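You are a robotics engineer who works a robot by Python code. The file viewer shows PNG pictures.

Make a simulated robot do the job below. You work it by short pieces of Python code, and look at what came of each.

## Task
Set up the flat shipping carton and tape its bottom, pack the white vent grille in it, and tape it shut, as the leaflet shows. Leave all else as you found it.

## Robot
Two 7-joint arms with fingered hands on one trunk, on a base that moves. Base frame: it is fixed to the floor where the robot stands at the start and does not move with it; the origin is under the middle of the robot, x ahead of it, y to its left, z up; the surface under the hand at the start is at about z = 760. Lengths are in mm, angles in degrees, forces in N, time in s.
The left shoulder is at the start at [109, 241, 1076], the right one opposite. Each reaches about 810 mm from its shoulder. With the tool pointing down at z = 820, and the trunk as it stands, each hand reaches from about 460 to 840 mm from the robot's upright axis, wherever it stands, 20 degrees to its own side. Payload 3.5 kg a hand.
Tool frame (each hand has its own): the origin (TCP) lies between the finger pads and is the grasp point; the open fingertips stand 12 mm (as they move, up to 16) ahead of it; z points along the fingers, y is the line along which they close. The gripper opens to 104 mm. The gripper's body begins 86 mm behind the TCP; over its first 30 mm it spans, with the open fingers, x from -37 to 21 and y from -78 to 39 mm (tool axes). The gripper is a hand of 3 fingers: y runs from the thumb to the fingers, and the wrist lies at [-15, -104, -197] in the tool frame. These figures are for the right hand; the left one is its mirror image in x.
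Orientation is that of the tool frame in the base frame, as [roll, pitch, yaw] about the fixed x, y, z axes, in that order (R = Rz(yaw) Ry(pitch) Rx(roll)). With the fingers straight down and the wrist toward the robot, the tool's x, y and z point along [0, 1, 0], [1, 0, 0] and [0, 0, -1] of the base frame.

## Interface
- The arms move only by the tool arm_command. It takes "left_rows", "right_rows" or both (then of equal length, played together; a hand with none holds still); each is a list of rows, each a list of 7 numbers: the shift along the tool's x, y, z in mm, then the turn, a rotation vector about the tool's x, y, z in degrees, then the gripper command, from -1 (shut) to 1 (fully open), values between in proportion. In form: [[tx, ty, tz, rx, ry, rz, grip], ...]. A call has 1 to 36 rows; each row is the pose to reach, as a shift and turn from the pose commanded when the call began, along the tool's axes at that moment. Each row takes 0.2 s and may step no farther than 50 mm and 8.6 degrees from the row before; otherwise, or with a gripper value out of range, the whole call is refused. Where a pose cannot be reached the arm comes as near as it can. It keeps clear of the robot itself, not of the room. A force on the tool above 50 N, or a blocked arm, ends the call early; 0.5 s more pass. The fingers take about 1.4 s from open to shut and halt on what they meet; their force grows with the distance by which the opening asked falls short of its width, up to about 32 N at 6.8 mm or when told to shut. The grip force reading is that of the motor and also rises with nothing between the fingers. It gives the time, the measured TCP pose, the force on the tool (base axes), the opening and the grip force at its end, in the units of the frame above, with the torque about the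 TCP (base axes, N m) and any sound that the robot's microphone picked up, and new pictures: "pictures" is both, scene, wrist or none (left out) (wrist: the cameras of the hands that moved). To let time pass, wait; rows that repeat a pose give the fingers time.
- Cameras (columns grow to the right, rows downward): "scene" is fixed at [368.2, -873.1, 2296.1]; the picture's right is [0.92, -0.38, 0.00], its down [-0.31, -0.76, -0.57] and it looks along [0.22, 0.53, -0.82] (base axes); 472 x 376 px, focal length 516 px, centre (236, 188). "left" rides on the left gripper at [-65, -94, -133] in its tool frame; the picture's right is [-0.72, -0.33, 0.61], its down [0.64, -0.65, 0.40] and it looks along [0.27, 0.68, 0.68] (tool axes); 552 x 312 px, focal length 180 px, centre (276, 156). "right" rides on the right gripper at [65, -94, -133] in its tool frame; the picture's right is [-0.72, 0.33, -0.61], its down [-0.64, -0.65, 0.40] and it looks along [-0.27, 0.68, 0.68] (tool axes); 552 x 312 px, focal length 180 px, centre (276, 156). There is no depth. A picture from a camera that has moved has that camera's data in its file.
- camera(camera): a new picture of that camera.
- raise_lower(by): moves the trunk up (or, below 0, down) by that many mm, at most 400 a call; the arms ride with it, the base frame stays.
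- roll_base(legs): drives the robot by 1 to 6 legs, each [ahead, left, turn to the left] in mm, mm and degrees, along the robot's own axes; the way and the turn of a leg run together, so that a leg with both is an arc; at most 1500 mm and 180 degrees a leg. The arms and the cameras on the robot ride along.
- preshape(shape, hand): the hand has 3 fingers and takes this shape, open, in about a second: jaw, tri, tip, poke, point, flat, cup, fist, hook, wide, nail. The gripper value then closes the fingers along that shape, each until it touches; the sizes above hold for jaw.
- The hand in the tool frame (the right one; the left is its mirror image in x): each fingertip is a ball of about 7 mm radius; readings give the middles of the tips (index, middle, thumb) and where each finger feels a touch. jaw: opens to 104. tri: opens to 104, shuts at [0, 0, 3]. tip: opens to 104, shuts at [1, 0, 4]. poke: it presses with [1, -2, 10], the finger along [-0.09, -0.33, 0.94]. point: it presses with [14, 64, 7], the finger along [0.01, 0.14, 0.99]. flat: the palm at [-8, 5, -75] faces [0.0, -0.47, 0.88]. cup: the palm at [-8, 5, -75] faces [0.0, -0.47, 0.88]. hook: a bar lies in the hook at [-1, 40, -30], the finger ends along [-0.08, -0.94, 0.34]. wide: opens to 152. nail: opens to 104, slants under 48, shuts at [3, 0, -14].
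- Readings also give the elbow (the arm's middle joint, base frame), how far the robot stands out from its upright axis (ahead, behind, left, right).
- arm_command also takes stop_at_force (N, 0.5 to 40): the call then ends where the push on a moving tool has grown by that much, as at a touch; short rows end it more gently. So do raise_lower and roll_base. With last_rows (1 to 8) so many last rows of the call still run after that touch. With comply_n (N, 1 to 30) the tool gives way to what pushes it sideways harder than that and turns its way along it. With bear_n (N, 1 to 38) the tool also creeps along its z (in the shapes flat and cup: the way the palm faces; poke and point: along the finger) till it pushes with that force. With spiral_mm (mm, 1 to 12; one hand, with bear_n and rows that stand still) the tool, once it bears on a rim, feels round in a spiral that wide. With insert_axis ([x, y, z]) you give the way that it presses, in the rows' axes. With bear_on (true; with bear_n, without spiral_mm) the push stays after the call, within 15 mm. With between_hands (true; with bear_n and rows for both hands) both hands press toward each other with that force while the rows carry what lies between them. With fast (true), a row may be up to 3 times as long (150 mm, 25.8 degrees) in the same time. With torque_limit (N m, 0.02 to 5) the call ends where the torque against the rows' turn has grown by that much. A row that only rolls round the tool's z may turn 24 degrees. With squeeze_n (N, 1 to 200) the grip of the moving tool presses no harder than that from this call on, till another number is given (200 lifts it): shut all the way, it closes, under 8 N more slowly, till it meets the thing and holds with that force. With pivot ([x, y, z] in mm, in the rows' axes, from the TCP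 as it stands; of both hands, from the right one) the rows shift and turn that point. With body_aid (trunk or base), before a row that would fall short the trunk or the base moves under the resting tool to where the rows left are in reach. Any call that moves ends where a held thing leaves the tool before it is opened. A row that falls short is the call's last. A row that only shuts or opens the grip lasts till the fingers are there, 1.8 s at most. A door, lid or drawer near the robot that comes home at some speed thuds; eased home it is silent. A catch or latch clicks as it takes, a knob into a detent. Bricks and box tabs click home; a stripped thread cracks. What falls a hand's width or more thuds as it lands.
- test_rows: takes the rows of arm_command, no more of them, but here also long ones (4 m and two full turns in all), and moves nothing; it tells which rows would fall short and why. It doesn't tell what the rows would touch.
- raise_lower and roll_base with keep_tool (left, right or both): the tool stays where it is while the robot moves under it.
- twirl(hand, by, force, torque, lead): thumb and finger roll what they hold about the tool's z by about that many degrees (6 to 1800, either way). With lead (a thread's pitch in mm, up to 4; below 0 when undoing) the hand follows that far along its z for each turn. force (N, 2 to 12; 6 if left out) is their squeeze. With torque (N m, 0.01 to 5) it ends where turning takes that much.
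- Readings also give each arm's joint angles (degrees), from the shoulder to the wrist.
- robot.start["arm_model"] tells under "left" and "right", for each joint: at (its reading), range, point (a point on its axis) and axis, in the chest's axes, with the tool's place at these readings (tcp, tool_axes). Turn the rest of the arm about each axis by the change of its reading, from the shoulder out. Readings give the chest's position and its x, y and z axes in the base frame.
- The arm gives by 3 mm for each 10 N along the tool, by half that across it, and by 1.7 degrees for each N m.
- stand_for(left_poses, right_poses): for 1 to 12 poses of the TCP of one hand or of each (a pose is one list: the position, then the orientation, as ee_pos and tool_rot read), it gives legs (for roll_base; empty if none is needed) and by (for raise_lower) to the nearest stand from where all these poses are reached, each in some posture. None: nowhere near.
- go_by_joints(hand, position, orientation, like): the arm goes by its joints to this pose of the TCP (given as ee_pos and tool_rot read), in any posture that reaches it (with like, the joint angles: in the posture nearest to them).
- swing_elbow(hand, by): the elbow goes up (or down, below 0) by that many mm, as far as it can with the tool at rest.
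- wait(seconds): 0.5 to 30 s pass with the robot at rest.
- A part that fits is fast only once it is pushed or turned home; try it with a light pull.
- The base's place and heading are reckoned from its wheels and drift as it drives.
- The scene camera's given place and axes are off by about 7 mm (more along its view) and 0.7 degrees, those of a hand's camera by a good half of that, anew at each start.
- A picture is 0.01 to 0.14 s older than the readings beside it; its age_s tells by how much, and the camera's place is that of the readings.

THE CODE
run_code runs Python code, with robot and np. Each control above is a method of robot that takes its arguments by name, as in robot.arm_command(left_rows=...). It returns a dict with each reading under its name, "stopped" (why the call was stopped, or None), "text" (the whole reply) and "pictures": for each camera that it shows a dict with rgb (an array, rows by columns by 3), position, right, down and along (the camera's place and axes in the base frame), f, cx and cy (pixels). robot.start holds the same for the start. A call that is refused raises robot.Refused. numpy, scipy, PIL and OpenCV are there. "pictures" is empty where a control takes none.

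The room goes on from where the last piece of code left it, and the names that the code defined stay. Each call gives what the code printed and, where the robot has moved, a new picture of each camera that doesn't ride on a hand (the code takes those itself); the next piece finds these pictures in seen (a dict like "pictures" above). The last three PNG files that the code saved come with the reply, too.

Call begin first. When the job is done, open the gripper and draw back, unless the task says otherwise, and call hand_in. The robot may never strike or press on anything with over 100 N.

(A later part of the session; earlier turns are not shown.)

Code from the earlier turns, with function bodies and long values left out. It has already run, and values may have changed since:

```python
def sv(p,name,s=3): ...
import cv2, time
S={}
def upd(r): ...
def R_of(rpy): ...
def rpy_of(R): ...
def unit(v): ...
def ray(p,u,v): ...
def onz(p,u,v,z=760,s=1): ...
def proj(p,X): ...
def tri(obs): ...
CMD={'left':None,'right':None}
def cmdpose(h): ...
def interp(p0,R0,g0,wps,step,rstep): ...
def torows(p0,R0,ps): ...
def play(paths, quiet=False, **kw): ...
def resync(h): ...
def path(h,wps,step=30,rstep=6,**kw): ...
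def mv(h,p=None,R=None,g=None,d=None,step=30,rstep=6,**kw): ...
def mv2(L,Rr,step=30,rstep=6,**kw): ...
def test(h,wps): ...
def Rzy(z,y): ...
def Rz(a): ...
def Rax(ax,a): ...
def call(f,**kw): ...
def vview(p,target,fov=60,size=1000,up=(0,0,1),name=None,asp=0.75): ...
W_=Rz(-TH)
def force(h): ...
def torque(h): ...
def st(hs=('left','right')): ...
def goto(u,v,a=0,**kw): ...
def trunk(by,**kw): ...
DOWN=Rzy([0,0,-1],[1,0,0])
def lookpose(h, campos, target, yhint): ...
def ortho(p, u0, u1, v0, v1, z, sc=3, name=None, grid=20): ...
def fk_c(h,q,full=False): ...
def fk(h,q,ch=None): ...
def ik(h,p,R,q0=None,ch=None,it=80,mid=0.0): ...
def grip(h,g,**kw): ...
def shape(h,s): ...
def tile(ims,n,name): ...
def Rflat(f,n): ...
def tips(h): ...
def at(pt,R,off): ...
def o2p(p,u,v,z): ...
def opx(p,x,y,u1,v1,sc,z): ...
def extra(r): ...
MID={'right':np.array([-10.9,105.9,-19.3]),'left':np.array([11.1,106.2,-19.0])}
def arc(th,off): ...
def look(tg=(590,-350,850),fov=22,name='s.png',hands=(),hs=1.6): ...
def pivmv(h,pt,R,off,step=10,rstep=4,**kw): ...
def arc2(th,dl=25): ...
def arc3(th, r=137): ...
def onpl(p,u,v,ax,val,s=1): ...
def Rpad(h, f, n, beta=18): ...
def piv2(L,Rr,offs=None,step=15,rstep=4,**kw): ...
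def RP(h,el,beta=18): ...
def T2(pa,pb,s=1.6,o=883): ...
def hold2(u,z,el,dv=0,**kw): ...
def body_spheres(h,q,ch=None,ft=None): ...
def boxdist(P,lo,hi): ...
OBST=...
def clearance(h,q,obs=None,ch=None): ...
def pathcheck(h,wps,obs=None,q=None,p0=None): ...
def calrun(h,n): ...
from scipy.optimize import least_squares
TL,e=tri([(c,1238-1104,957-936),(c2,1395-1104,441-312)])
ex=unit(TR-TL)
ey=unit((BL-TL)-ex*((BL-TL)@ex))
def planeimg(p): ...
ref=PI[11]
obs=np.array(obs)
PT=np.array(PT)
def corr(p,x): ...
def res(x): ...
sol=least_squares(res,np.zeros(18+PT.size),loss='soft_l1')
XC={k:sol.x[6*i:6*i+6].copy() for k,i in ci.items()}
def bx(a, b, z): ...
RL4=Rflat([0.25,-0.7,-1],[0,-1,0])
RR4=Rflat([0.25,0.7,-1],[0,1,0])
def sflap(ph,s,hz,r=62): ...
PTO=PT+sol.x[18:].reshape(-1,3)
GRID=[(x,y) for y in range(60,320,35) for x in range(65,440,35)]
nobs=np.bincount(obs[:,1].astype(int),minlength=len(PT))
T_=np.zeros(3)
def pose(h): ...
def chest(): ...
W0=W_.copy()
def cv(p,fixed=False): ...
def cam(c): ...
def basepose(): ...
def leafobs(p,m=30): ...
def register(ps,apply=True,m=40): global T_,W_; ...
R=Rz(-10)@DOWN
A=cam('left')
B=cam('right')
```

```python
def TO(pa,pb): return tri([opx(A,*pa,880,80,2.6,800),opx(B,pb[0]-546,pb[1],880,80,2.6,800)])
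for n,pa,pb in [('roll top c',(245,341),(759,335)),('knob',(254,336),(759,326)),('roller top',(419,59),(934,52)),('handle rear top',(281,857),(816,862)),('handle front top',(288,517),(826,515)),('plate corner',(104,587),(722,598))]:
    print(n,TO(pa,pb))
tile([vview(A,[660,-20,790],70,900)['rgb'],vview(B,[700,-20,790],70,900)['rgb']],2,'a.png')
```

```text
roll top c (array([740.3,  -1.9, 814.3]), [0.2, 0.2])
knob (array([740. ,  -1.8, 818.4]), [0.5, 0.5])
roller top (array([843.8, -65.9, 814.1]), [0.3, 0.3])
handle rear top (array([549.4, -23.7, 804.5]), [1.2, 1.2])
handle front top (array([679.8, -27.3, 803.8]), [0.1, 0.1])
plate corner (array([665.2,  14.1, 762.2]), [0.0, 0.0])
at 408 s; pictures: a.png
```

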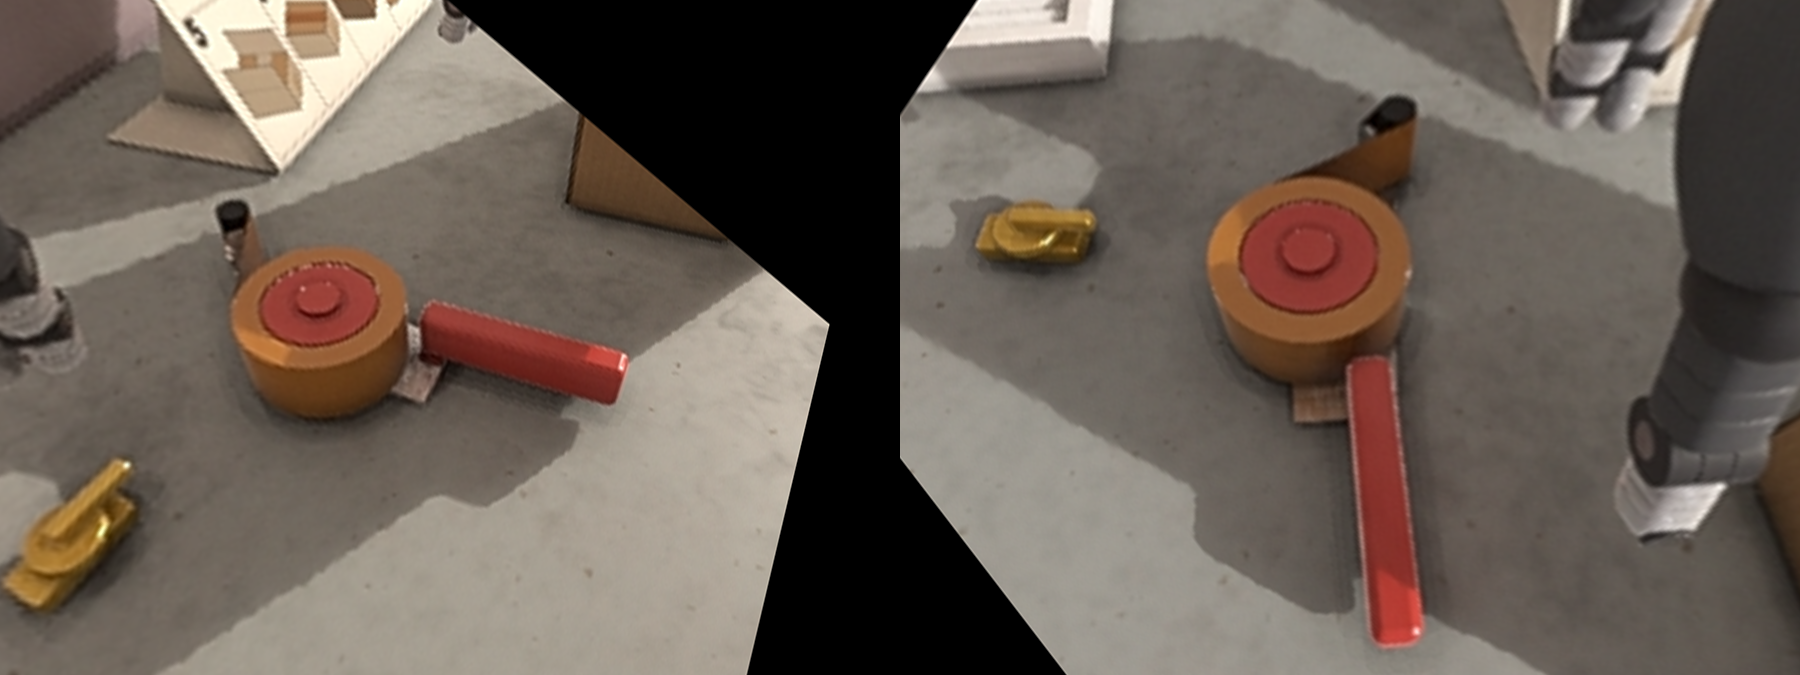

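```python
GUN0=dict(O=np.array([843.8,-65.9,790.]),yaw=-1.6)
mv('left',[640,150,900],Rz(-75)@Rzy([0.5,0,-0.86],[1,0,1]),quiet=True)
mv('right',[620,-60,900],DOWN,quiet=True)
ims=[];pr,Rr=pose('right')
for s,gs in [('wide',[1,0.72,0.4]),('tri',[1,-0.6]),('jaw',[-0.6])]:
    shape('right',s); call('wait',seconds=1)
    for g in gs:
        if g!=1: grip('right',g)
        q=vview(cam('left'),pr+Rr@np.array([0,0,-40]),55,550,up=-Rr[:,2],asp=0.8)
        im=q['rgb'].copy(); cv2.putText(im,f'{s} {g}',(5,20),0,0.7,(0,0,255),2)
        for y in range(-80,81,20):
            for z in range(-80,21,20):
                a=proj(q,pr+Rr@np.array([0,y,z])); cv2.circle(im,(int(a[0]),int(a[1])),3 if (y==0 and z==0) else 1,(255,255,0),-1)
        ims.append(im); print(s,g,S['right_fingertips'],S['right_gripper_width'])
tile(ims,3,'a.png')
grip('right',1)
OBST['box']=([432,-488,762],[625,-214,1042]); OB2={k:OBST[k] for k in('box','leaf')}
for y in([0,1,0],[0,-1,0],[1,0,0]):
    R=Rzy([0,0,-1],y); print(y,pathcheck('right',[([655,-26,880],R),([655,-26,790],R)],OB2))
```

```text
wide 1 [[6.4, 81.8, -13.4], [-10.9, 83.4, -12.8], [0.0, -83.9, -15.8]] 151.9
wide 0.72 [[6.4, 69.4, -5.0], [-11.2, 70.8, -3.5], [0.6, -68.6, -3.0]] 131.0
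wide 0.4 [[6.1, 58.9, 2.3], [-11.3, 59.8, 3.9], [-0.5, -59.8, 1.0]] 98.4
tri 1 [[8.5, 59.4, 3.2], [-8.6, 60.7, 3.9], [0.1, -58.8, 1.4]] 94.5
tri -0.6 [[8.6, 17.1, 3.8], [-9.4, 16.8, 2.4], [0.0, -17.2, 3.3]] 19.9
jaw -0.6 [[7.0, 14.1, 3.2], [-10.7, 16.5, 2.9], [1.2, -14.4, 1.7]] 20.8
[0, 1, 0] (0.0, {'box': -26, 'leaf': 162}, array([ 85.1,  23.5, -71. ,  36.5, 108.1, -78.2, -84.4]))
[0, -1, 0] (0.0, {'box': -3, 'leaf': 209}, array([  90.9,    8. ,  -92. ,   47.3,   55.7, -103.7,  129.6]))
[1, 0, 0] (0.0, {'box': -11, 'leaf': 205}, array([ 81.6,  40. , -81.3,  90.5,  42.8, -63.2,  59.1]))
at 432 s; pictures: scene, a.png
```

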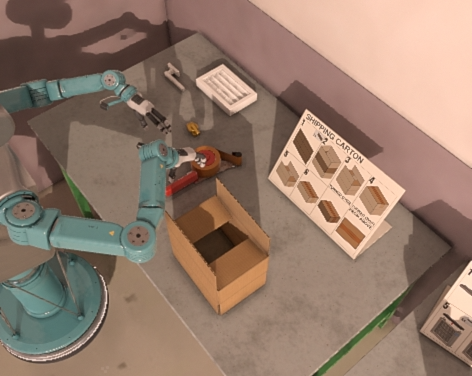

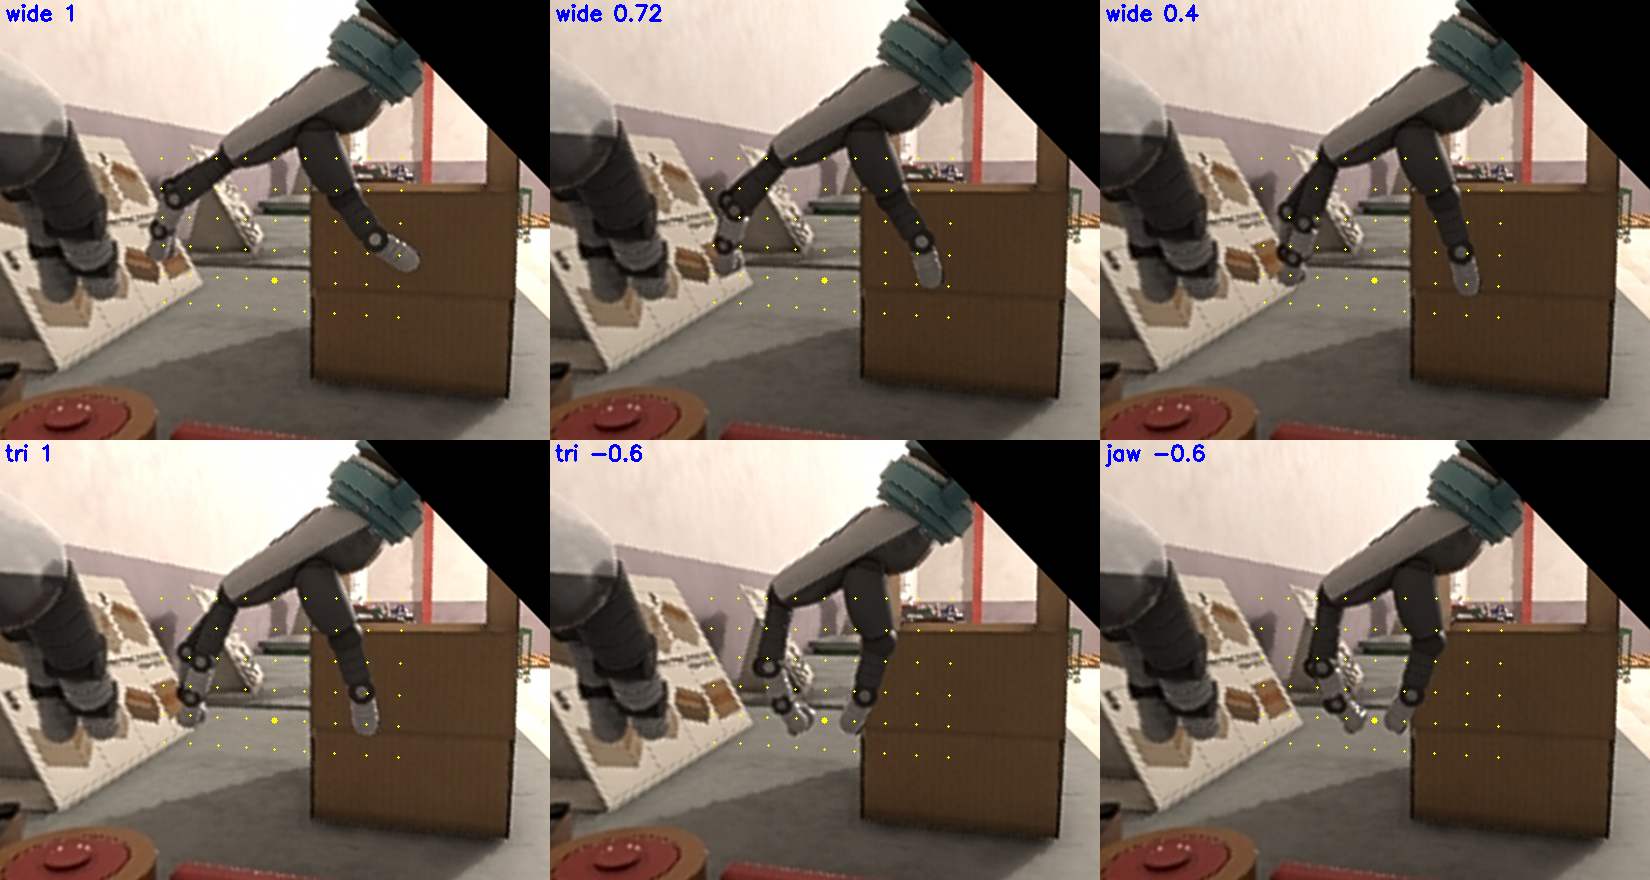

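```python
print(clearance('right',S['right_joint angles']),fk('right',S['right_joint angles'])[2][3])
mv2(([600,260,960],Rz(-50)@DOWN),([620,-30,940],DOWN),quiet=True)
goto(40,290,0)
A=cam('left');B=cam('right'); register([A,B])
for y in([0,1,0],[0,-1,0],[1,0,0]):
    R=Rzy([0,0,-1],y); print(y,pathcheck('right',[([655,-26,880],R),([655,-26,790],R)],OB2))
ortho(cam('scene'),380,700,-560,-160,1039,2,'a.png')
```

```text
{'table': 124, 'box': 3, 'leaf': 217, 'gun': 61} [ 327.  -280.5 1066.8]
base [ 39.9 293.4  -0.5]
register n [32, 4] shift [2.98, -2.32, -0.2] sd [2.38, 2.98, 0.2] med px 0.45
[0, 1, 0] (0.0, {'box': 22, 'leaf': 162}, array([ 84.2,  33.2, -69.8,  34.1, 110.5, -84.9, -95.2]))
[0, -1, 0] (0.0, {'box': 44, 'leaf': 225}, array([  88.9,   28.3,  -89.4,   67.3,   52.5, -103.7,  128.4]))
[1, 0, 0] (0.0, {'box': 29, 'leaf': 205}, array([ 79.4,  55.9, -80.1,  94.5,  49.2, -54.2,  48.8]))
at 438 s; pictures: scene, a.png
```

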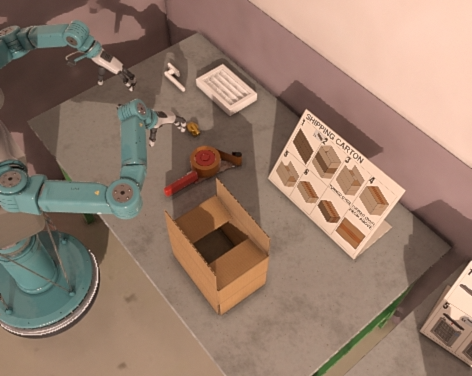

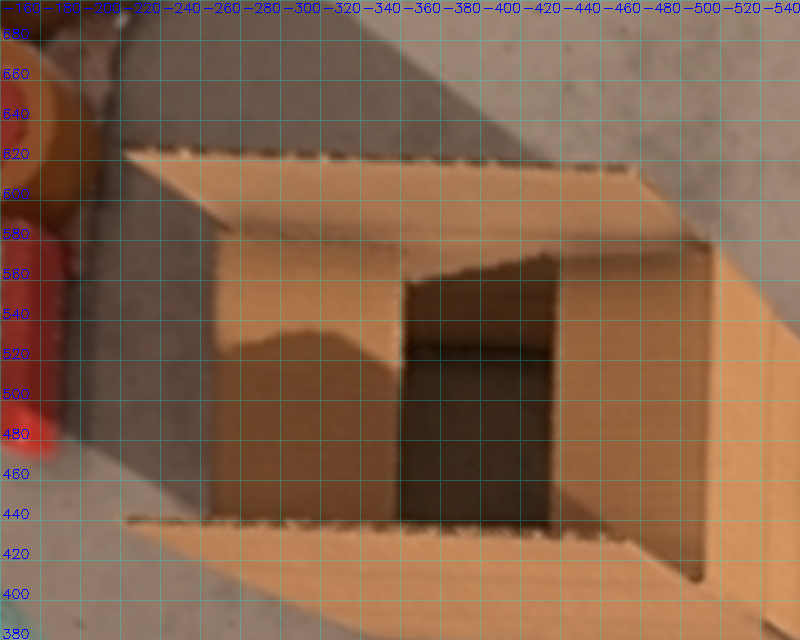

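```python
Rg=Rz(-1.6)@Rzy([0,0,-1],[0,1,0])
path('right',[([658,-26.7,870],Rg,0.0)],quiet=True)
print(clearance('right',S['right_joint angles']))
mv('left',[640,150,860],Rz(-75)@Rzy([0.5,0,-0.86],[1,0,1]),quiet=True)
B=cam('right');A=cam('left')
tile([ortho(p,520,820,-100,80,804,2.6) for p in(A,B)],2,'a.png')
```

```text
{'table': 96, 'box': 36, 'leaf': 161, 'gun': 33}
at 446 s; pictures: scene, a.png
```

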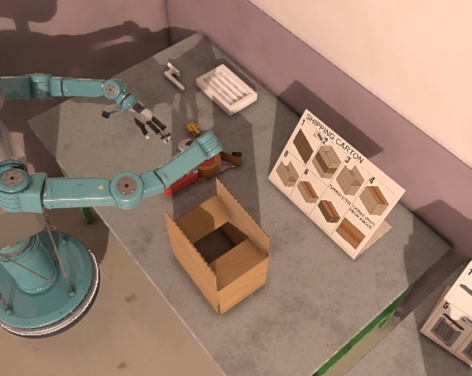

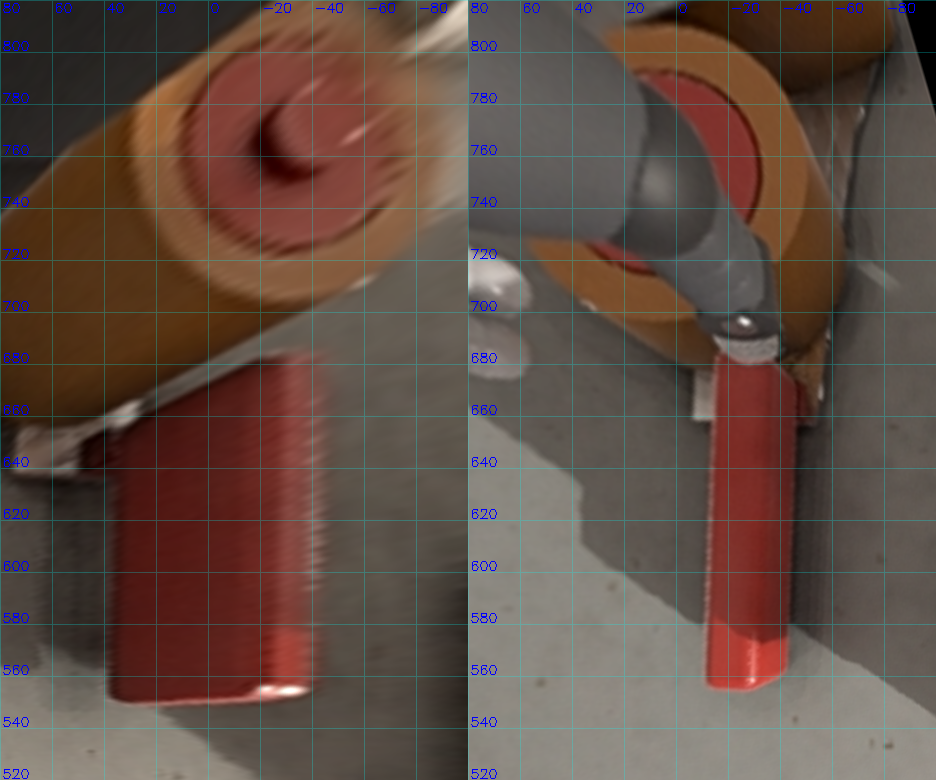

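```python
mv('right',[660,-25,791],Rg,step=8,stop_at_force=4)
F0=force('right');T0=torque('right')
r=grip('right',-1); print([l for l in r['text'].split('\n') if l.startswith('right_')])
A0=cam('left');B0=cam('right')
mv('right',d=[0,0,20],step=3)
r=call('wait',seconds=2); st('right'); print(S['right_fingertips'])
A=cam('left');B=cam('right')
tile([vview(p,[700,-20,800],70,800)['rgb'] for p in(A0,A,B0,B)],2,'a.png')
```

```text
right p [659.2 -23.4 790.6] z [0.0, 0.0, -1.0] y [0.03, 1.0, 0.0] F [-0.6  0.5  0.5] T [-0.01, 0.01, 0.01] w 51.0 gf 0.0 j [ 83  32 -65  32 107 -86 -94]
['right_ee_pos: [634.0, 177.6, 790.6]', 'right_tool_rot: [179.8, -0.1, -165.6]', 'right_force: [-0.6, -0.4, -0.2]', 'right_mean force: [0.15, -0.01, 0.04]', 'right_wrist_torque: [0.03, 0.03, 0.03]', 'right_gripper_width: 18.3', 'right_grip_force: 32.8', 'right_shape: jaw', 'right_fingertips: [[4.5, 14.6, 3.1], [-9.2, 15.1, 3.2], [0.7, -16.2, 2.6]]', 'right_touch: [[5.3, 11.3, 3.2], [-10.1, 10.1, 3.1], [-0.2, -9.7, 2.3]]', 'right_joint angles: [83.4, 31.9, -65.3, 32.2, 106.8, -85.6, -94.2]', 'right_elbow: [401.8, 42.9, 1028.0]']
  right p [661.  -24.3 811. ] z [-0.01, 0.0, -1.0] y [0.03, 1.0, 0.0] F [ 0.4 -0.2 -2.6] T [-0.09, 0.15, 0.0] w 15.5 gf 32.3 j [ 85  33 -65  35 106 -87 -91]
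  right p [661.  -24.3 811. ] z [0.0, -0.0, -1.0] y [0.03, 1.0, -0.0] F [ 0.   0.5 -3.4] T [-0.11, 0.1, 0.05] w 15.0 gf 31.9 j [ 84  34 -65  37 106 -86 -91]
[[4.0, 15.5, 3.4], [-11.7, 16.2, 4.7], [-2.3, -15.3, 3.0]]
at 458 s; pictures: scene, a.png
```

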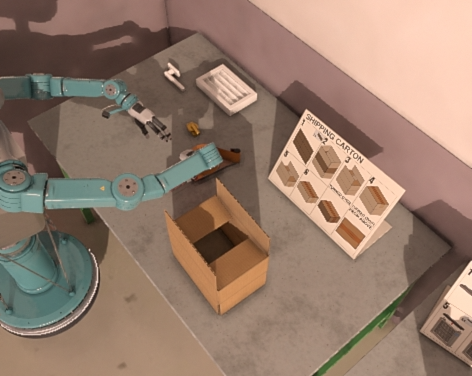

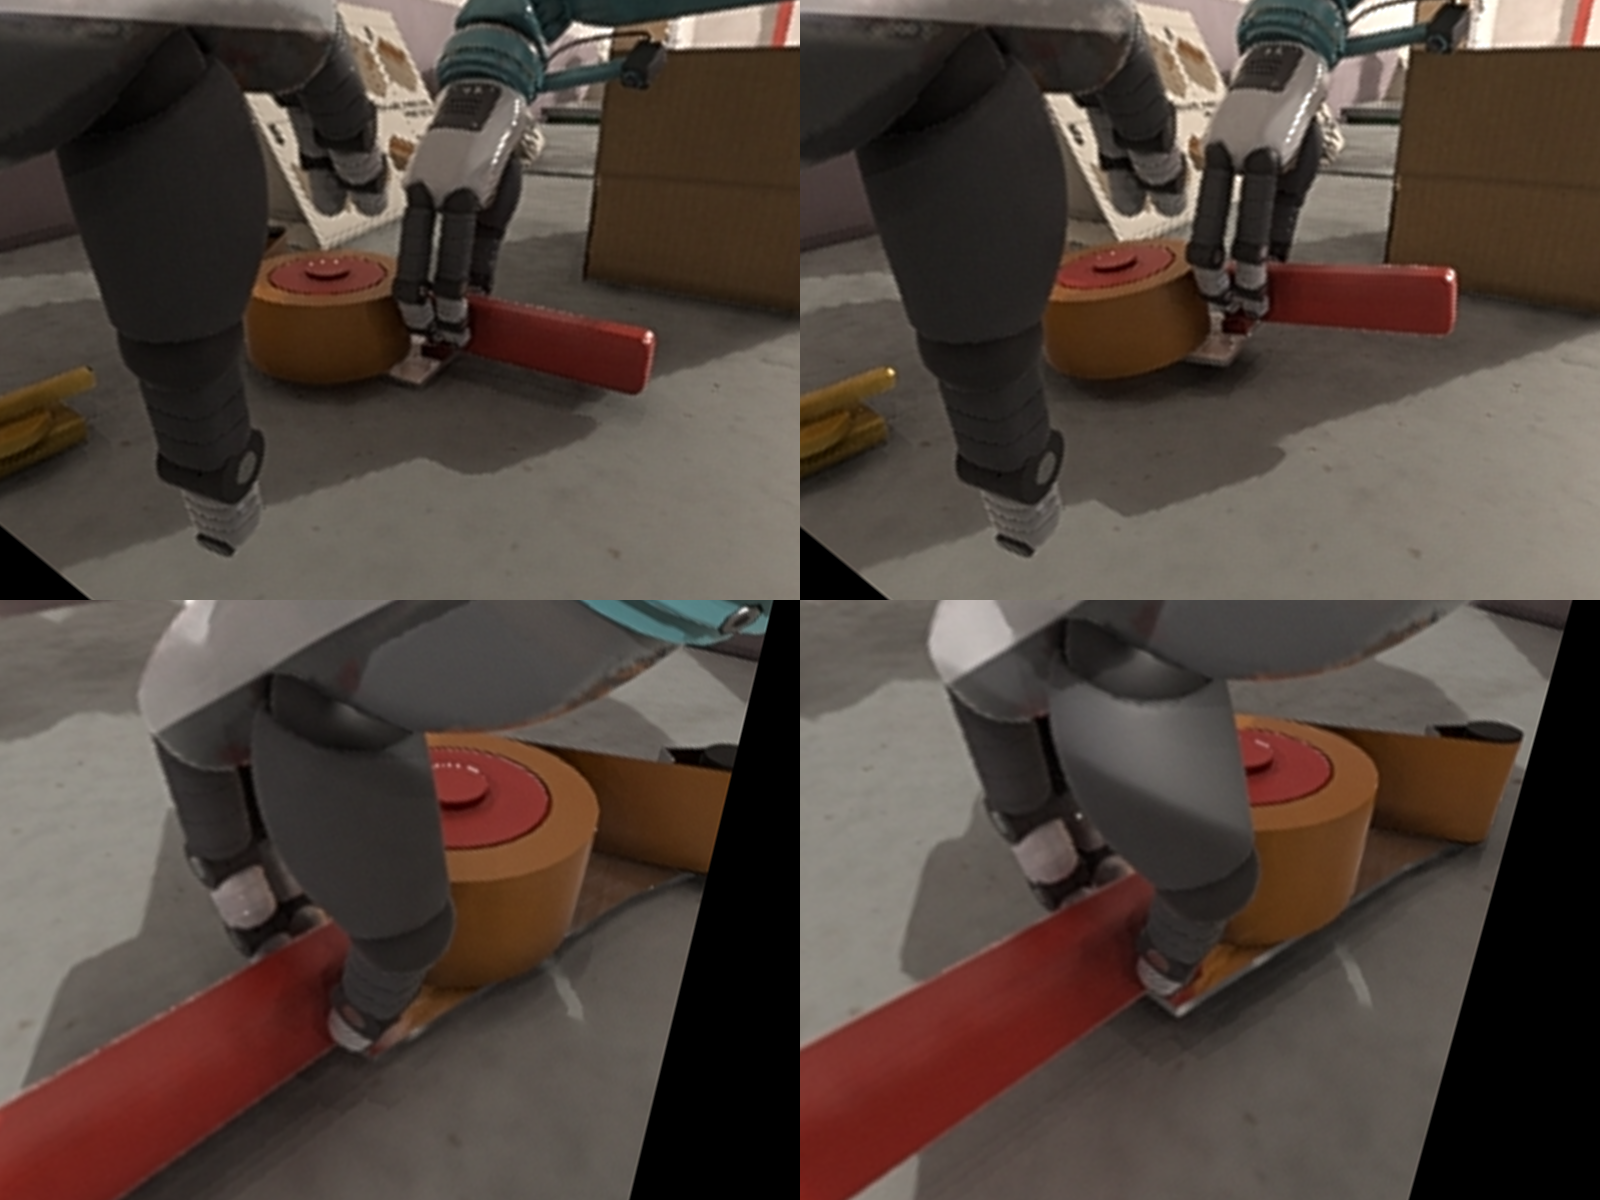

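```python
mv('right',[660,-25,791],Rg,step=3,stop_at_force=6)
grip('right',0.0)
mv('right',d=[0,0,80],step=10,quiet=True)
mv('right',[520,-30,900],Rz(45)@DOWN,quiet=True)
shape('left','wide'); call('wait',seconds=1)
RLr=Rax([1,0,0],8)@Rzy([0,0,-1],[0,-1,0]); print(RLr.T)
print(pathcheck('left',[([740,0,880],RLr),([740,0,790],RLr)],OB2))
r=test('left',[([740,0,880],RLr),([740,0,790],RLr)])
```

```text
right p [660.5 -22.7 791.7] z [-0.0, 0.01, -1.0] y [0.03, 1.0, 0.01] F [-0.2  0.1 -0.1] T [0.04, -0.11, 0.05] w 15.1 gf 32.0 j [ 83  32 -64  32 106 -86 -95]
[[ 1.   0.   0. ]
 [ 0.  -1.  -0.1]
 [ 0.   0.1 -1. ]]
(139.3, {'box': 221, 'leaf': 262}, array([ 89.2, -21. , -86.8,  25.1,  95.9, -46.4, -46.7]))
test left : left hand would fall short: row 1, 2 (row 1: the arm is stretched; short by 126.0 mm and 29.0 degrees; no clear posture reaches the last pose from here; it does with the base 141.0 mm ahead and -141.0 to the left and the trunk moved by -150.0; with body_aid the robot looks for a place from which the rows are in reach) | left fingertips at the last pose, as now bent (base frame): [[722.0, 142.0, 792.0], [738.0, 146.0, 792.0], [682.0, 301.0, 816.0]]
at 469 s; pictures: scene
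```

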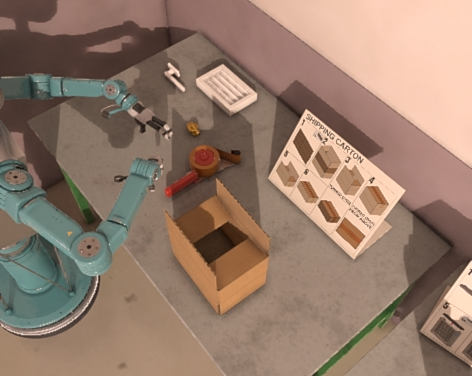

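```python
shape('right','wide')
mv('left',[620,170,880],Rz(-70)@Rzy([0.5,0,-0.86],[1,0,1]),quiet=True)
Rg=Rz(-32)@DOWN
print(pathcheck('right',[([740,0,890],Rg),([740,0,800],Rg)],OB2))
mv('right',[740,0,890],Rg,g=0.72)
B=cam('right');A=cam('left'); register([A,B])
B=cam('right');A=cam('left')
tile([ortho(p,620,880,-100,80,814,3.5) for p in(A,B)],2,'a.png')
```

```text
(0.0, {'box': 36, 'leaf': 131}, array([ 82.5,  31.6, -74.8,  67.4,  37.7, -73.5,  71.7]))
  right p [741.3   0.6 887.1] z [0.0, 0.0, -1.0] y [0.85, -0.53, 0.0] F [ 0.2  0.  -0.7] T [0.01, -0.0, 0.04] w 130.5 gf 0.1 j [ 90  33 -73  72  43 -82  68]
register n [47, 24] shift [-5.52, 5.48, 0.16] sd [1.96, 1.97, 0.13] med px 0.25
at 475 s; pictures: scene, a.png
```

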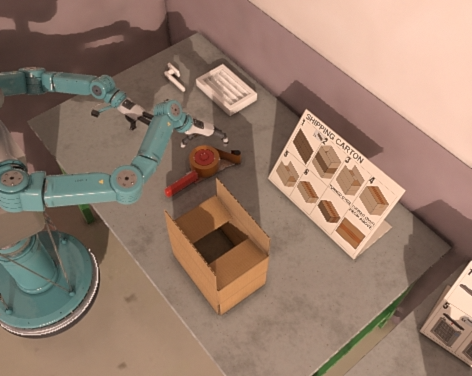

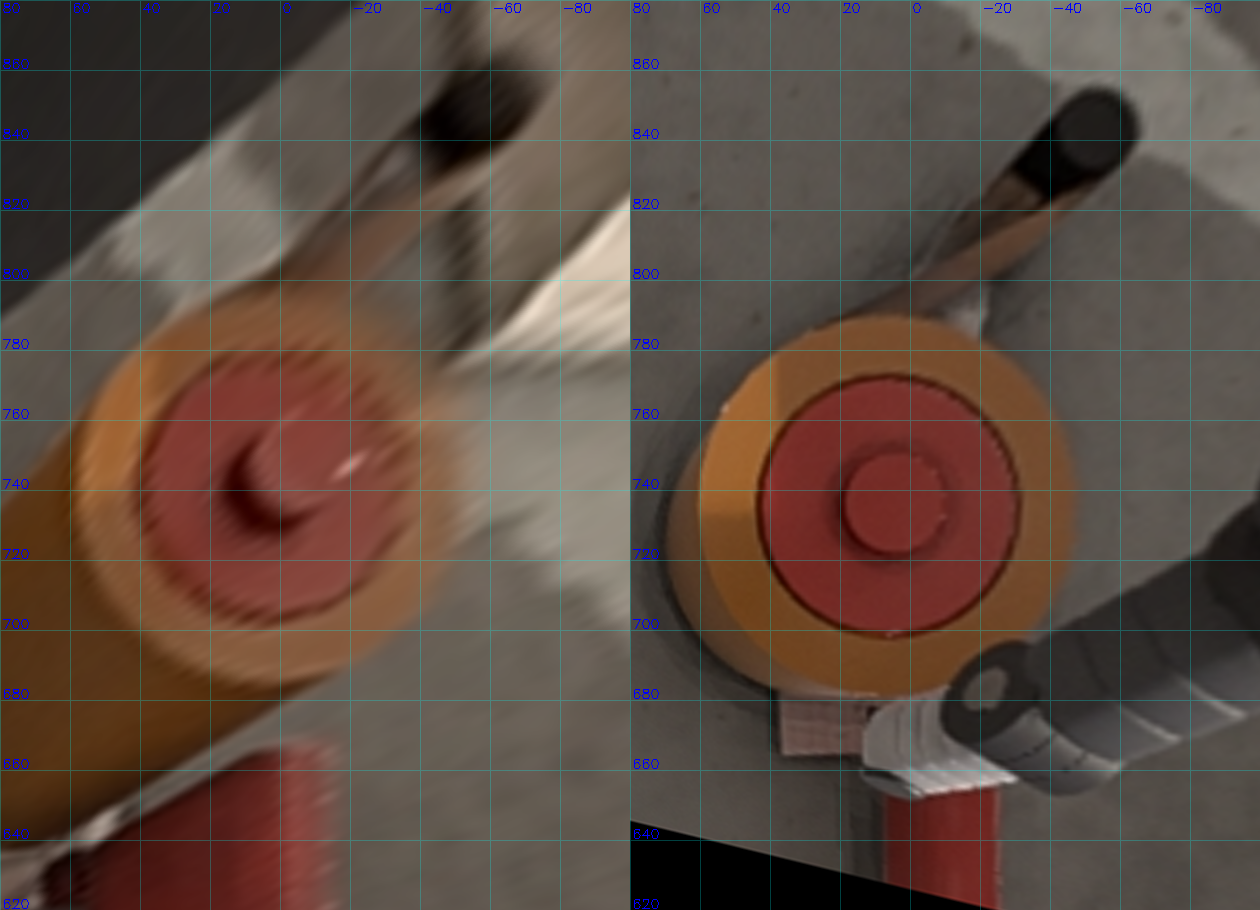

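```python
Rg=Rz(-32)@DOWN
mv('right',[736.5,6,840],Rg,step=10,quiet=True)
mv('right',[736.5,6,800],Rg,step=4,stop_at_force=4)
r=grip('right',-1); print([l for l in r['text'].split('\n') if l.startswith('right_')])
A0=cam('left');B0=cam('right')
mv('right',d=[0,0,25],step=3)
r=call('wait',seconds=2); st('right'); print(S['right_fingertips'],S.get('right_touch'))
A=cam('left');B=cam('right')
tile([vview(p,[720,-10,810],70,800)['rgb'] for p in(A0,A,B0,B)],2,'a.png')
```

```text
right p [735.2   5.8 802.1] z [0.0, 0.0, -1.0] y [0.85, -0.53, 0.0] F [-0.   0.3  0.8] T [0.02, -0.03, 0.03] w 130.5 gf 0.1 j [ 83  32 -76  67  38 -73  72]
['right_ee_pos: [703.5, 224.2, 803.7]', 'right_tool_rot: [179.9, -0.2, 74.1]', 'right_force: [-2.7, 0.7, 5.3]', 'right_mean force: [-0.03, 0.0, 1.08]', 'right_wrist_torque: [0.04, -0.05, -0.09]', 'right_gripper_width: 104.6', 'right_grip_force: 32.2', 'right_shape: wide', 'right_fingertips: [[4.9, 59.6, 2.5], [-11.7, 54.7, 4.5], [-0.1, -60.8, 0.9]]', 'right_touch: [[6.6, 52.7, -9.1], [-10.3, 49.7, 3.5], [0.1, -53.7, -10.3]]', 'right_joint angles: [82.9, 31.8, -75.4, 67.3, 38.3, -73.1, 71.8]', 'right_elbow: [399.3, 43.1, 1024.7]']
  right p [736.2   5.6 827.5] z [-0.01, 0.0, -1.0] y [0.85, -0.53, -0.01] F [ 0.1 -0.3 -3.3] T [0.03, 0.0, 0.0] w 97.4 gf 32.3 j [ 85  32 -74  68  40 -76  70]
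  right p [736.3   5.6 827.7] z [-0.01, 0.0, -1.0] y [0.85, -0.53, -0.01] F [ 0.2 -0.2 -4.3] T [0.04, -0.06, -0.02] w 97.8 gf 32.3 j [ 85  32 -74  68  40 -76  70]
[[5.6, 58.9, 1.8], [-10.9, 55.4, 3.3], [-0.7, -60.7, 1.4]] [[7.1, 53.0, -9.1], [-11.2, 51.3, 4.4], [-0.3, -53.3, -8.6]]
at 486 s; pictures: scene, a.png
```

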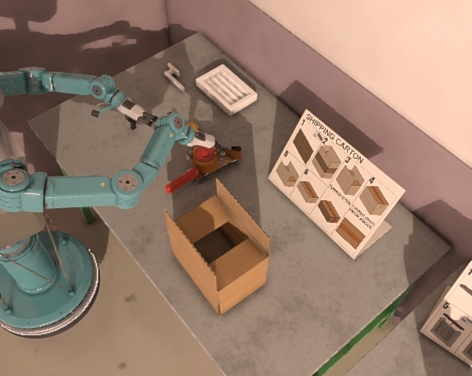

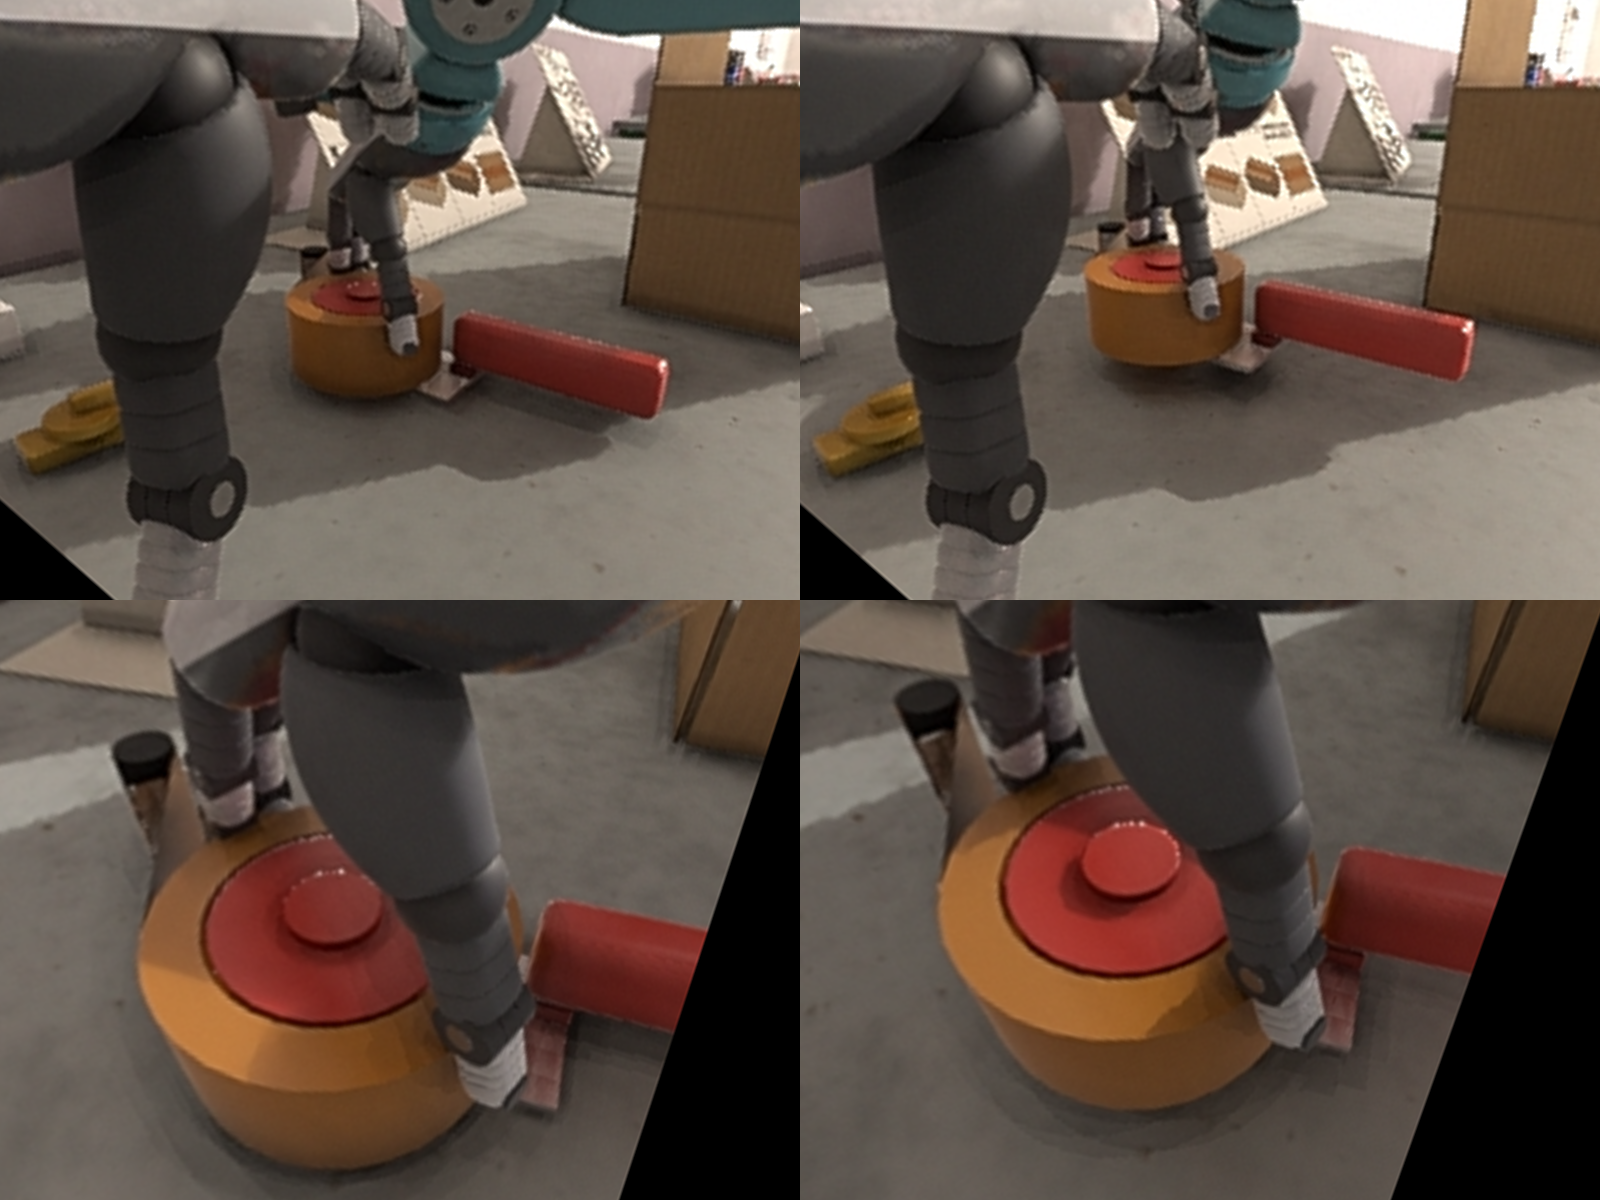

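```python
shape('left','jaw'); grip('left',-1)
Rp=Rz(-75)@Rzy([0.7,0,-0.7],[1,0,1])
print(pathcheck('left',[([575,90,830],Rp),([575,10,816],Rp)],OB2))
mv('left',[575,90,830],Rp,quiet=True)
mv('left',[575,20,817],Rp,step=8,quiet=True)
ims=[]
def gunview(h='right',sc=3):
    p=cam(h); return ortho(p,620,880,-100,80,pose(h)[0][2]+13,sc)
ims.append(gunview())
for v in range(10,-32,-4):
    mv('left',[575,v,817],Rp,step=4,quiet=True); call('wait',seconds=0.5)
    print(v,force('left'),force('right'),[round(float(t),2) for t in torque('right')],np.array(S['right_fingertips']).ravel())
    if force('left')[1]>5: break
ims.append(gunview())
mv('left',[575,30,817],Rp,step=4,quiet=True); call('wait',seconds=0.5)
ims.append(gunview()); tile(ims,3,'a.png')
```

```text
(0.0, {'box': 211, 'leaf': 337}, array([ 57.4, -17.1, -53.9,  46.7, 102.8, -25.6, -78.5]))
10 [ 0.7 -0.9 -0.8] [ 0.5 -0.3 -2.8] [-0.01, -0.07, 0.01] [  4.5  58.2   3.1 -10.3  55.3   4.5   0.4 -60.8   1.1]
6 [-0.5 -0.5 -0.6] [-0.1 -0.2 -3.9] [0.03, -0.06, -0.04] [  4.5  58.2   3.1 -10.3  55.3   4.5  -0.2 -61.2   1. ]
2 [-0.2  0.2 -0.6] [-0.1 -0.4 -4.3] [-0.03, -0.1, 0.06] [  6.1  59.    3.1 -10.3  55.3   4.5  -1.3 -61.7   0.6]
-2 [ 0.   1.6 -0.4] [ 0.4 -1.7 -4.9] [-0.04, -0.07, 0.26] [  5.7  58.6   2.5 -10.5  55.    5.1  -2.7 -60.1   0.9]
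-6 [-0.4  3.   0.7] [-0.1 -2.8 -4.5] [-0.0, -0.19, 0.48] [  5.7  58.6   2.5 -10.5  55.    5.1  -2.4 -60.5   1. ]
-10 [-1.2  4.   0.8] [ 0.7 -3.6 -4.2] [-0.02, -0.16, 0.73] [  5.8  58.8   3.4 -10.5  55.    5.1  -2.  -60.6   0.7]
   >> stopped in row 1 (right hand): the held thing left the tool; the commanded pose is now the measured one
-14 [ 0.  -0.3 -0.6] [-0.1 -0.6  0.4] [0.02, -0.02, -0.03] [  5.7  11.2   3.5 -10.8   4.5   4.1  -0.1  -7.9   3.2]
-18 [ 1.2  0.4 -0.2] [-0.6  0.1  0.6] [0.02, -0.01, 0.01] [  7.5   5.2   2.8 -10.    0.6   3.4  -0.2   2.6   1.4]
-22 [ 0.8 -0.  -1. ] [-0.3  0.4 -0.2] [0.0, 0.0, 0.02] [  7.5   5.2   2.8 -10.    0.6   3.4  -0.2   2.6   1.4]
-26 [-0.2  0.7  0. ] [-0.1 -0.2 -0.6] [-0.04, -0.05, -0.05] [  7.5   5.2   2.8 -10.    0.6   3.4  -0.2   2.6   1.4]
   >> left hand out of reach, approached as far as the arm can: row 1 (row 1: joint 2, 5 at its end (1 is at the shoulder); short by 3.0 mm and 0.0 degrees)
-30 [ 1.4  0.1 -0.9] [-0.5 -0.5  0. ] [-0.04, 0.0, 0.02] [  7.5   5.2   2.8 -10.    0.6   3.4  -0.2   2.6   1.4]
at 511 s; pictures: scene, a.png
```

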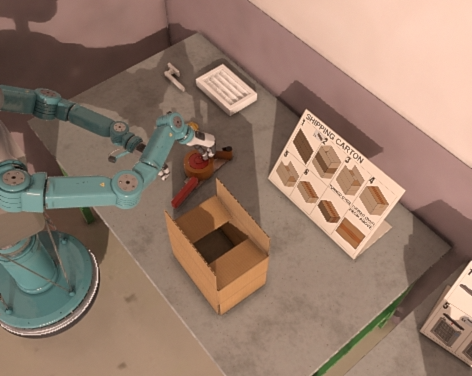

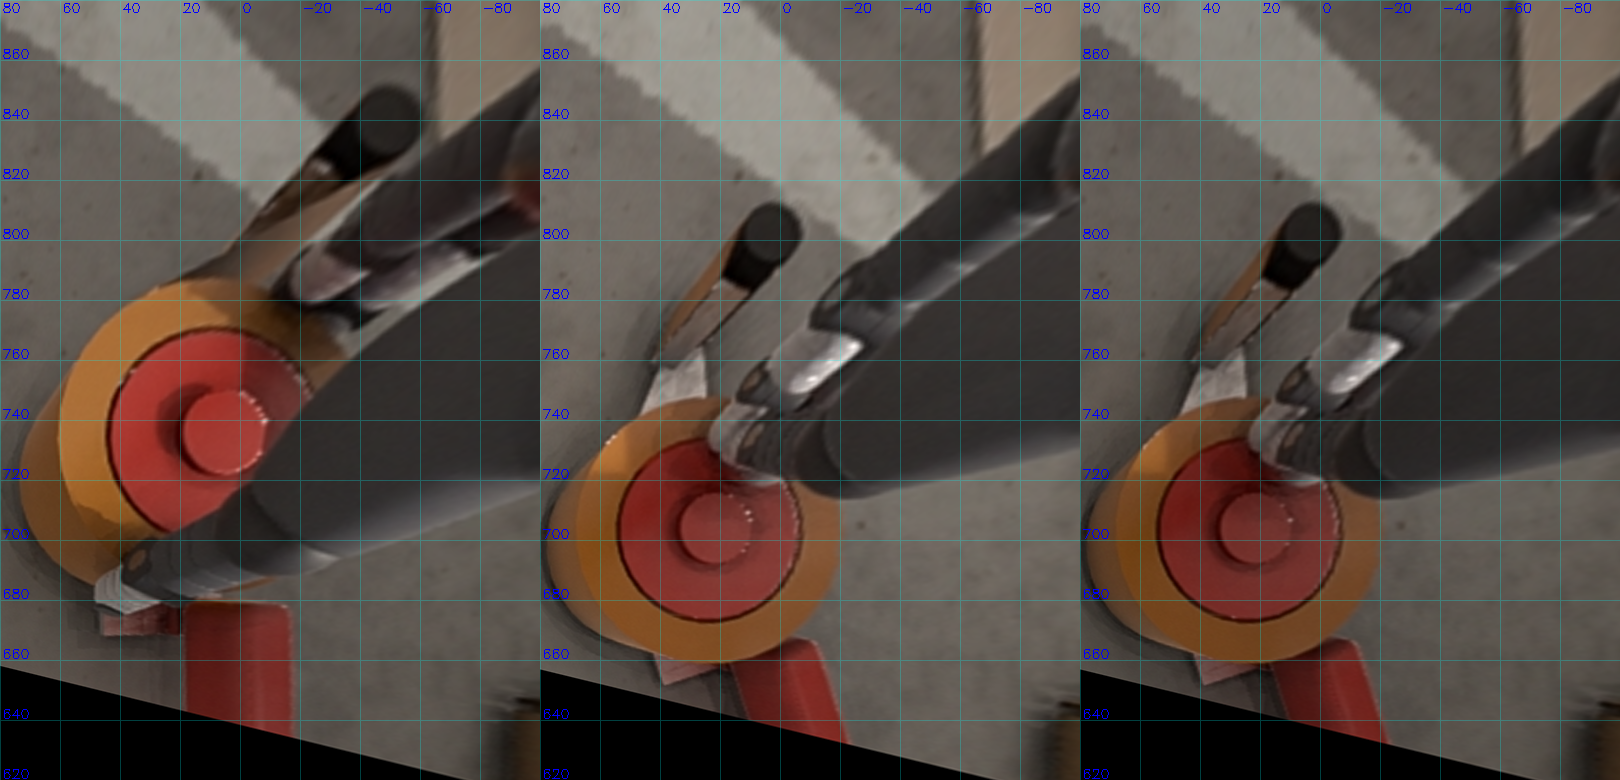

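```python
class Stop(Exception): pass
_play=play
def play(paths,quiet=False,**kw):
    r=_play(paths,quiet,**kw)
    if r['stopped'] and ('left the tool' in r['text'] or 'stop_at_force' not in kw and 'torque_limit' not in kw): raise Stop(str(r['stopped']))
    return r
mv('right',[700,20,900],Rz(-10)@DOWN,g=-1,quiet=True)
shape('right','jaw')
mv('left',[620,170,900],Rz(-70)@Rzy([0.5,0,-0.86],[1,0,1]),g=1,quiet=True)
mv('right',[620,-30,930],Rz(10)@DOWN,quiet=True)
A=cam('left');B=cam('right')
tile([ortho(p,500,880,-130,80,810,2.6) for p in(A,B)],2,'a.png')
```

```text
at 517 s; pictures: scene, a.png
```

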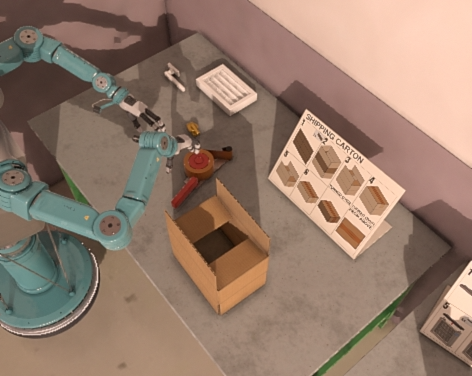

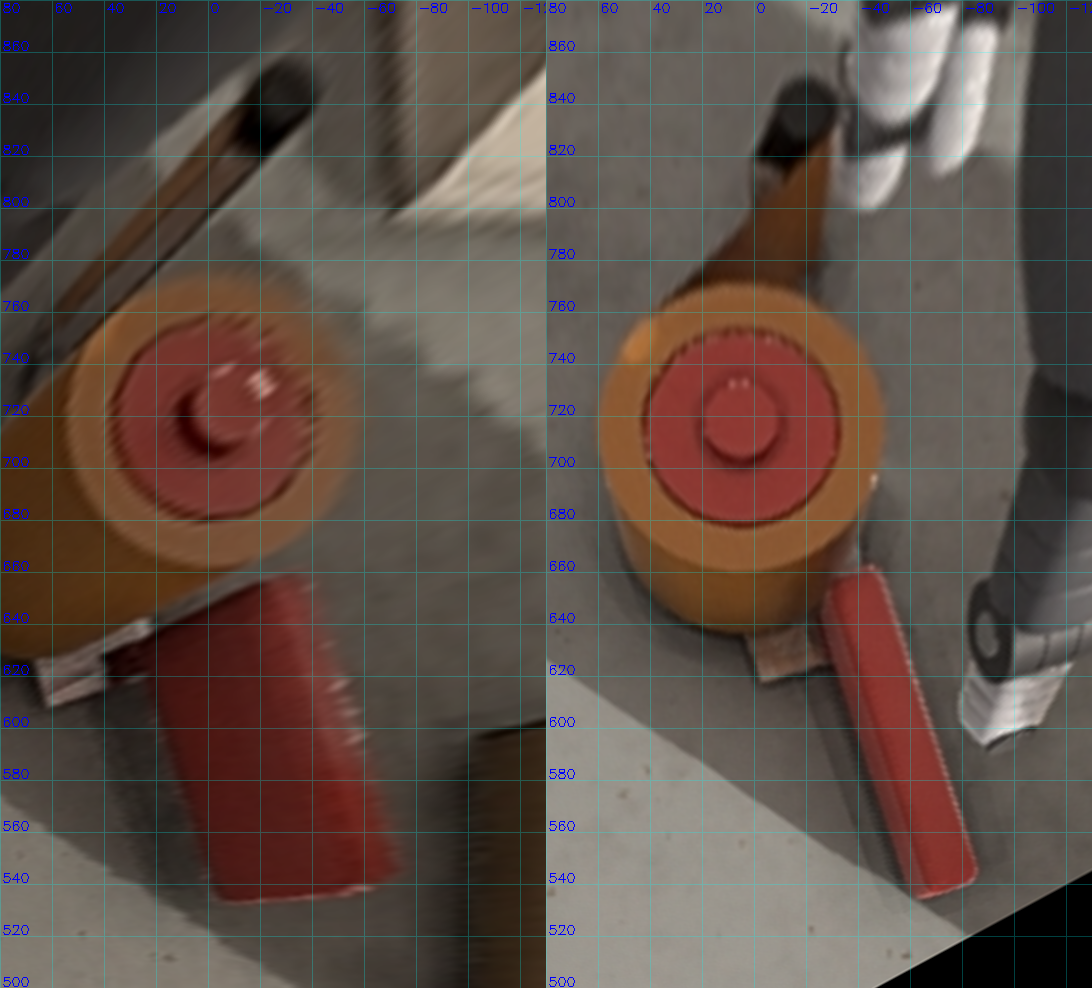

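```python
shape('right','wide')
Rg=Rz(-13)@DOWN
print(pathcheck('right',[([714,5,860],Rg),([714,5,797],Rg),([700,20,800],Rz(-40)@DOWN)],OB2))
mv('right',[714,5,860],Rg,g=0.72,quiet=True)
mv('right',[714,5,796],Rg,step=5,stop_at_force=4)
r=grip('right',-1); print(S['right_fingertips'],S.get('right_touch'),S['right_grip_force'])
mv('right',d=[0,0,5],step=2,quiet=True)
mv('right',[700,20,802],Rz(-40)@DOWN,step=5,rstep=3)
print(S['right_fingertips'],S.get('right_touch'),S['right_grip_force'])
mv('right',d=[0,0,-7],step=2,stop_at_force=4)
grip('right',0.75)
mv('right',d=[0,0,90],step=10,quiet=True)
shape('right','hook')
Rh=Rz(-8)@Rzy([0,0,-1],[0,1,0])
print(pathcheck('right',[([600,-10,880],Rh),([600,-10,762],Rh)],OB2))
mv('right',[600,-10,880],Rh)
A=cam('left');B=cam('right'); print(S['right_fingertips'])
tile([ortho(p,480,860,-110,100,804,2.6) for p in(A,B)],2,'a.png')
```

```text
(0.0, {'box': 41, 'leaf': 162}, array([ 79.1,  33.1, -72.6,  77.8,  33.5, -84.8,  83.4]))
  right p [713.9   6.5 799.5] z [-0.01, -0.0, -1.0] y [0.98, -0.22, -0.01] F [ 0.3 -1.   0.4] T [0.01, 0.01, 0.0] w 129.9 gf 0.1 j [ 79  40 -72  77  43 -64  54]
[[5.2, 58.2, 3.4], [-11.2, 51.0, 5.4], [0.6, -66.0, -0.4]] [[6.9, 48.9, -11.5], [-9.6, 45.8, 3.9], [0.3, -59.6, -10.2]] 31.7
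  right p [698.4  18.9 805.6] z [0.03, 0.06, -1.0] y [0.8, -0.6, -0.01] F [ -9.5 -14.7  -1.7] T [2.38, -1.37, 1.71] w 96.7 gf 31.9 j [ 78  37 -71  82  36 -81  82]
[[6.4, 57.6, 2.8], [-12.1, 53.4, 4.2], [1.8, -62.3, 1.3]] [[8.6, 50.7, -9.6], [-10.5, 51.0, 3.8], [2.2, -56.1, -7.3]] 31.9
   >> stopped in row 3 (right hand): the force on the tool changed by as much as was asked (hand on the other arm); the commanded pose now lies on the row's line, as far along as the tool got
  right p [699.   19.5 805. ] z [0.04, 0.09, -1.0] y [0.81, -0.59, -0.02] F [-0.  -1.6 -2.2] T [0.35, -0.01, 0.13] w 96.0 gf 31.9 j [ 78  38 -70  83  36 -79  82]
(0.0, {'box': 9, 'leaf': 217}, array([ 70.6,  49. , -63.4,  67.5, 106.5, -71.3, -75.5]))
  right p [599.9  -8.3 883.9] z [-0.0, -0.02, -1.0] y [0.15, 0.99, -0.02] F [ 0.6 -0.4 -0.6] T [0.02, -0.02, 0.0] w 40.0 gf 0.0 j [ 82  52 -60  76 106 -82 -63]
[[8.5, 33.1, -17.3], [-9.8, 36.3, -9.3], [49.3, 47.7, -41.9]]
at 542 s; pictures: scene, a.png
```

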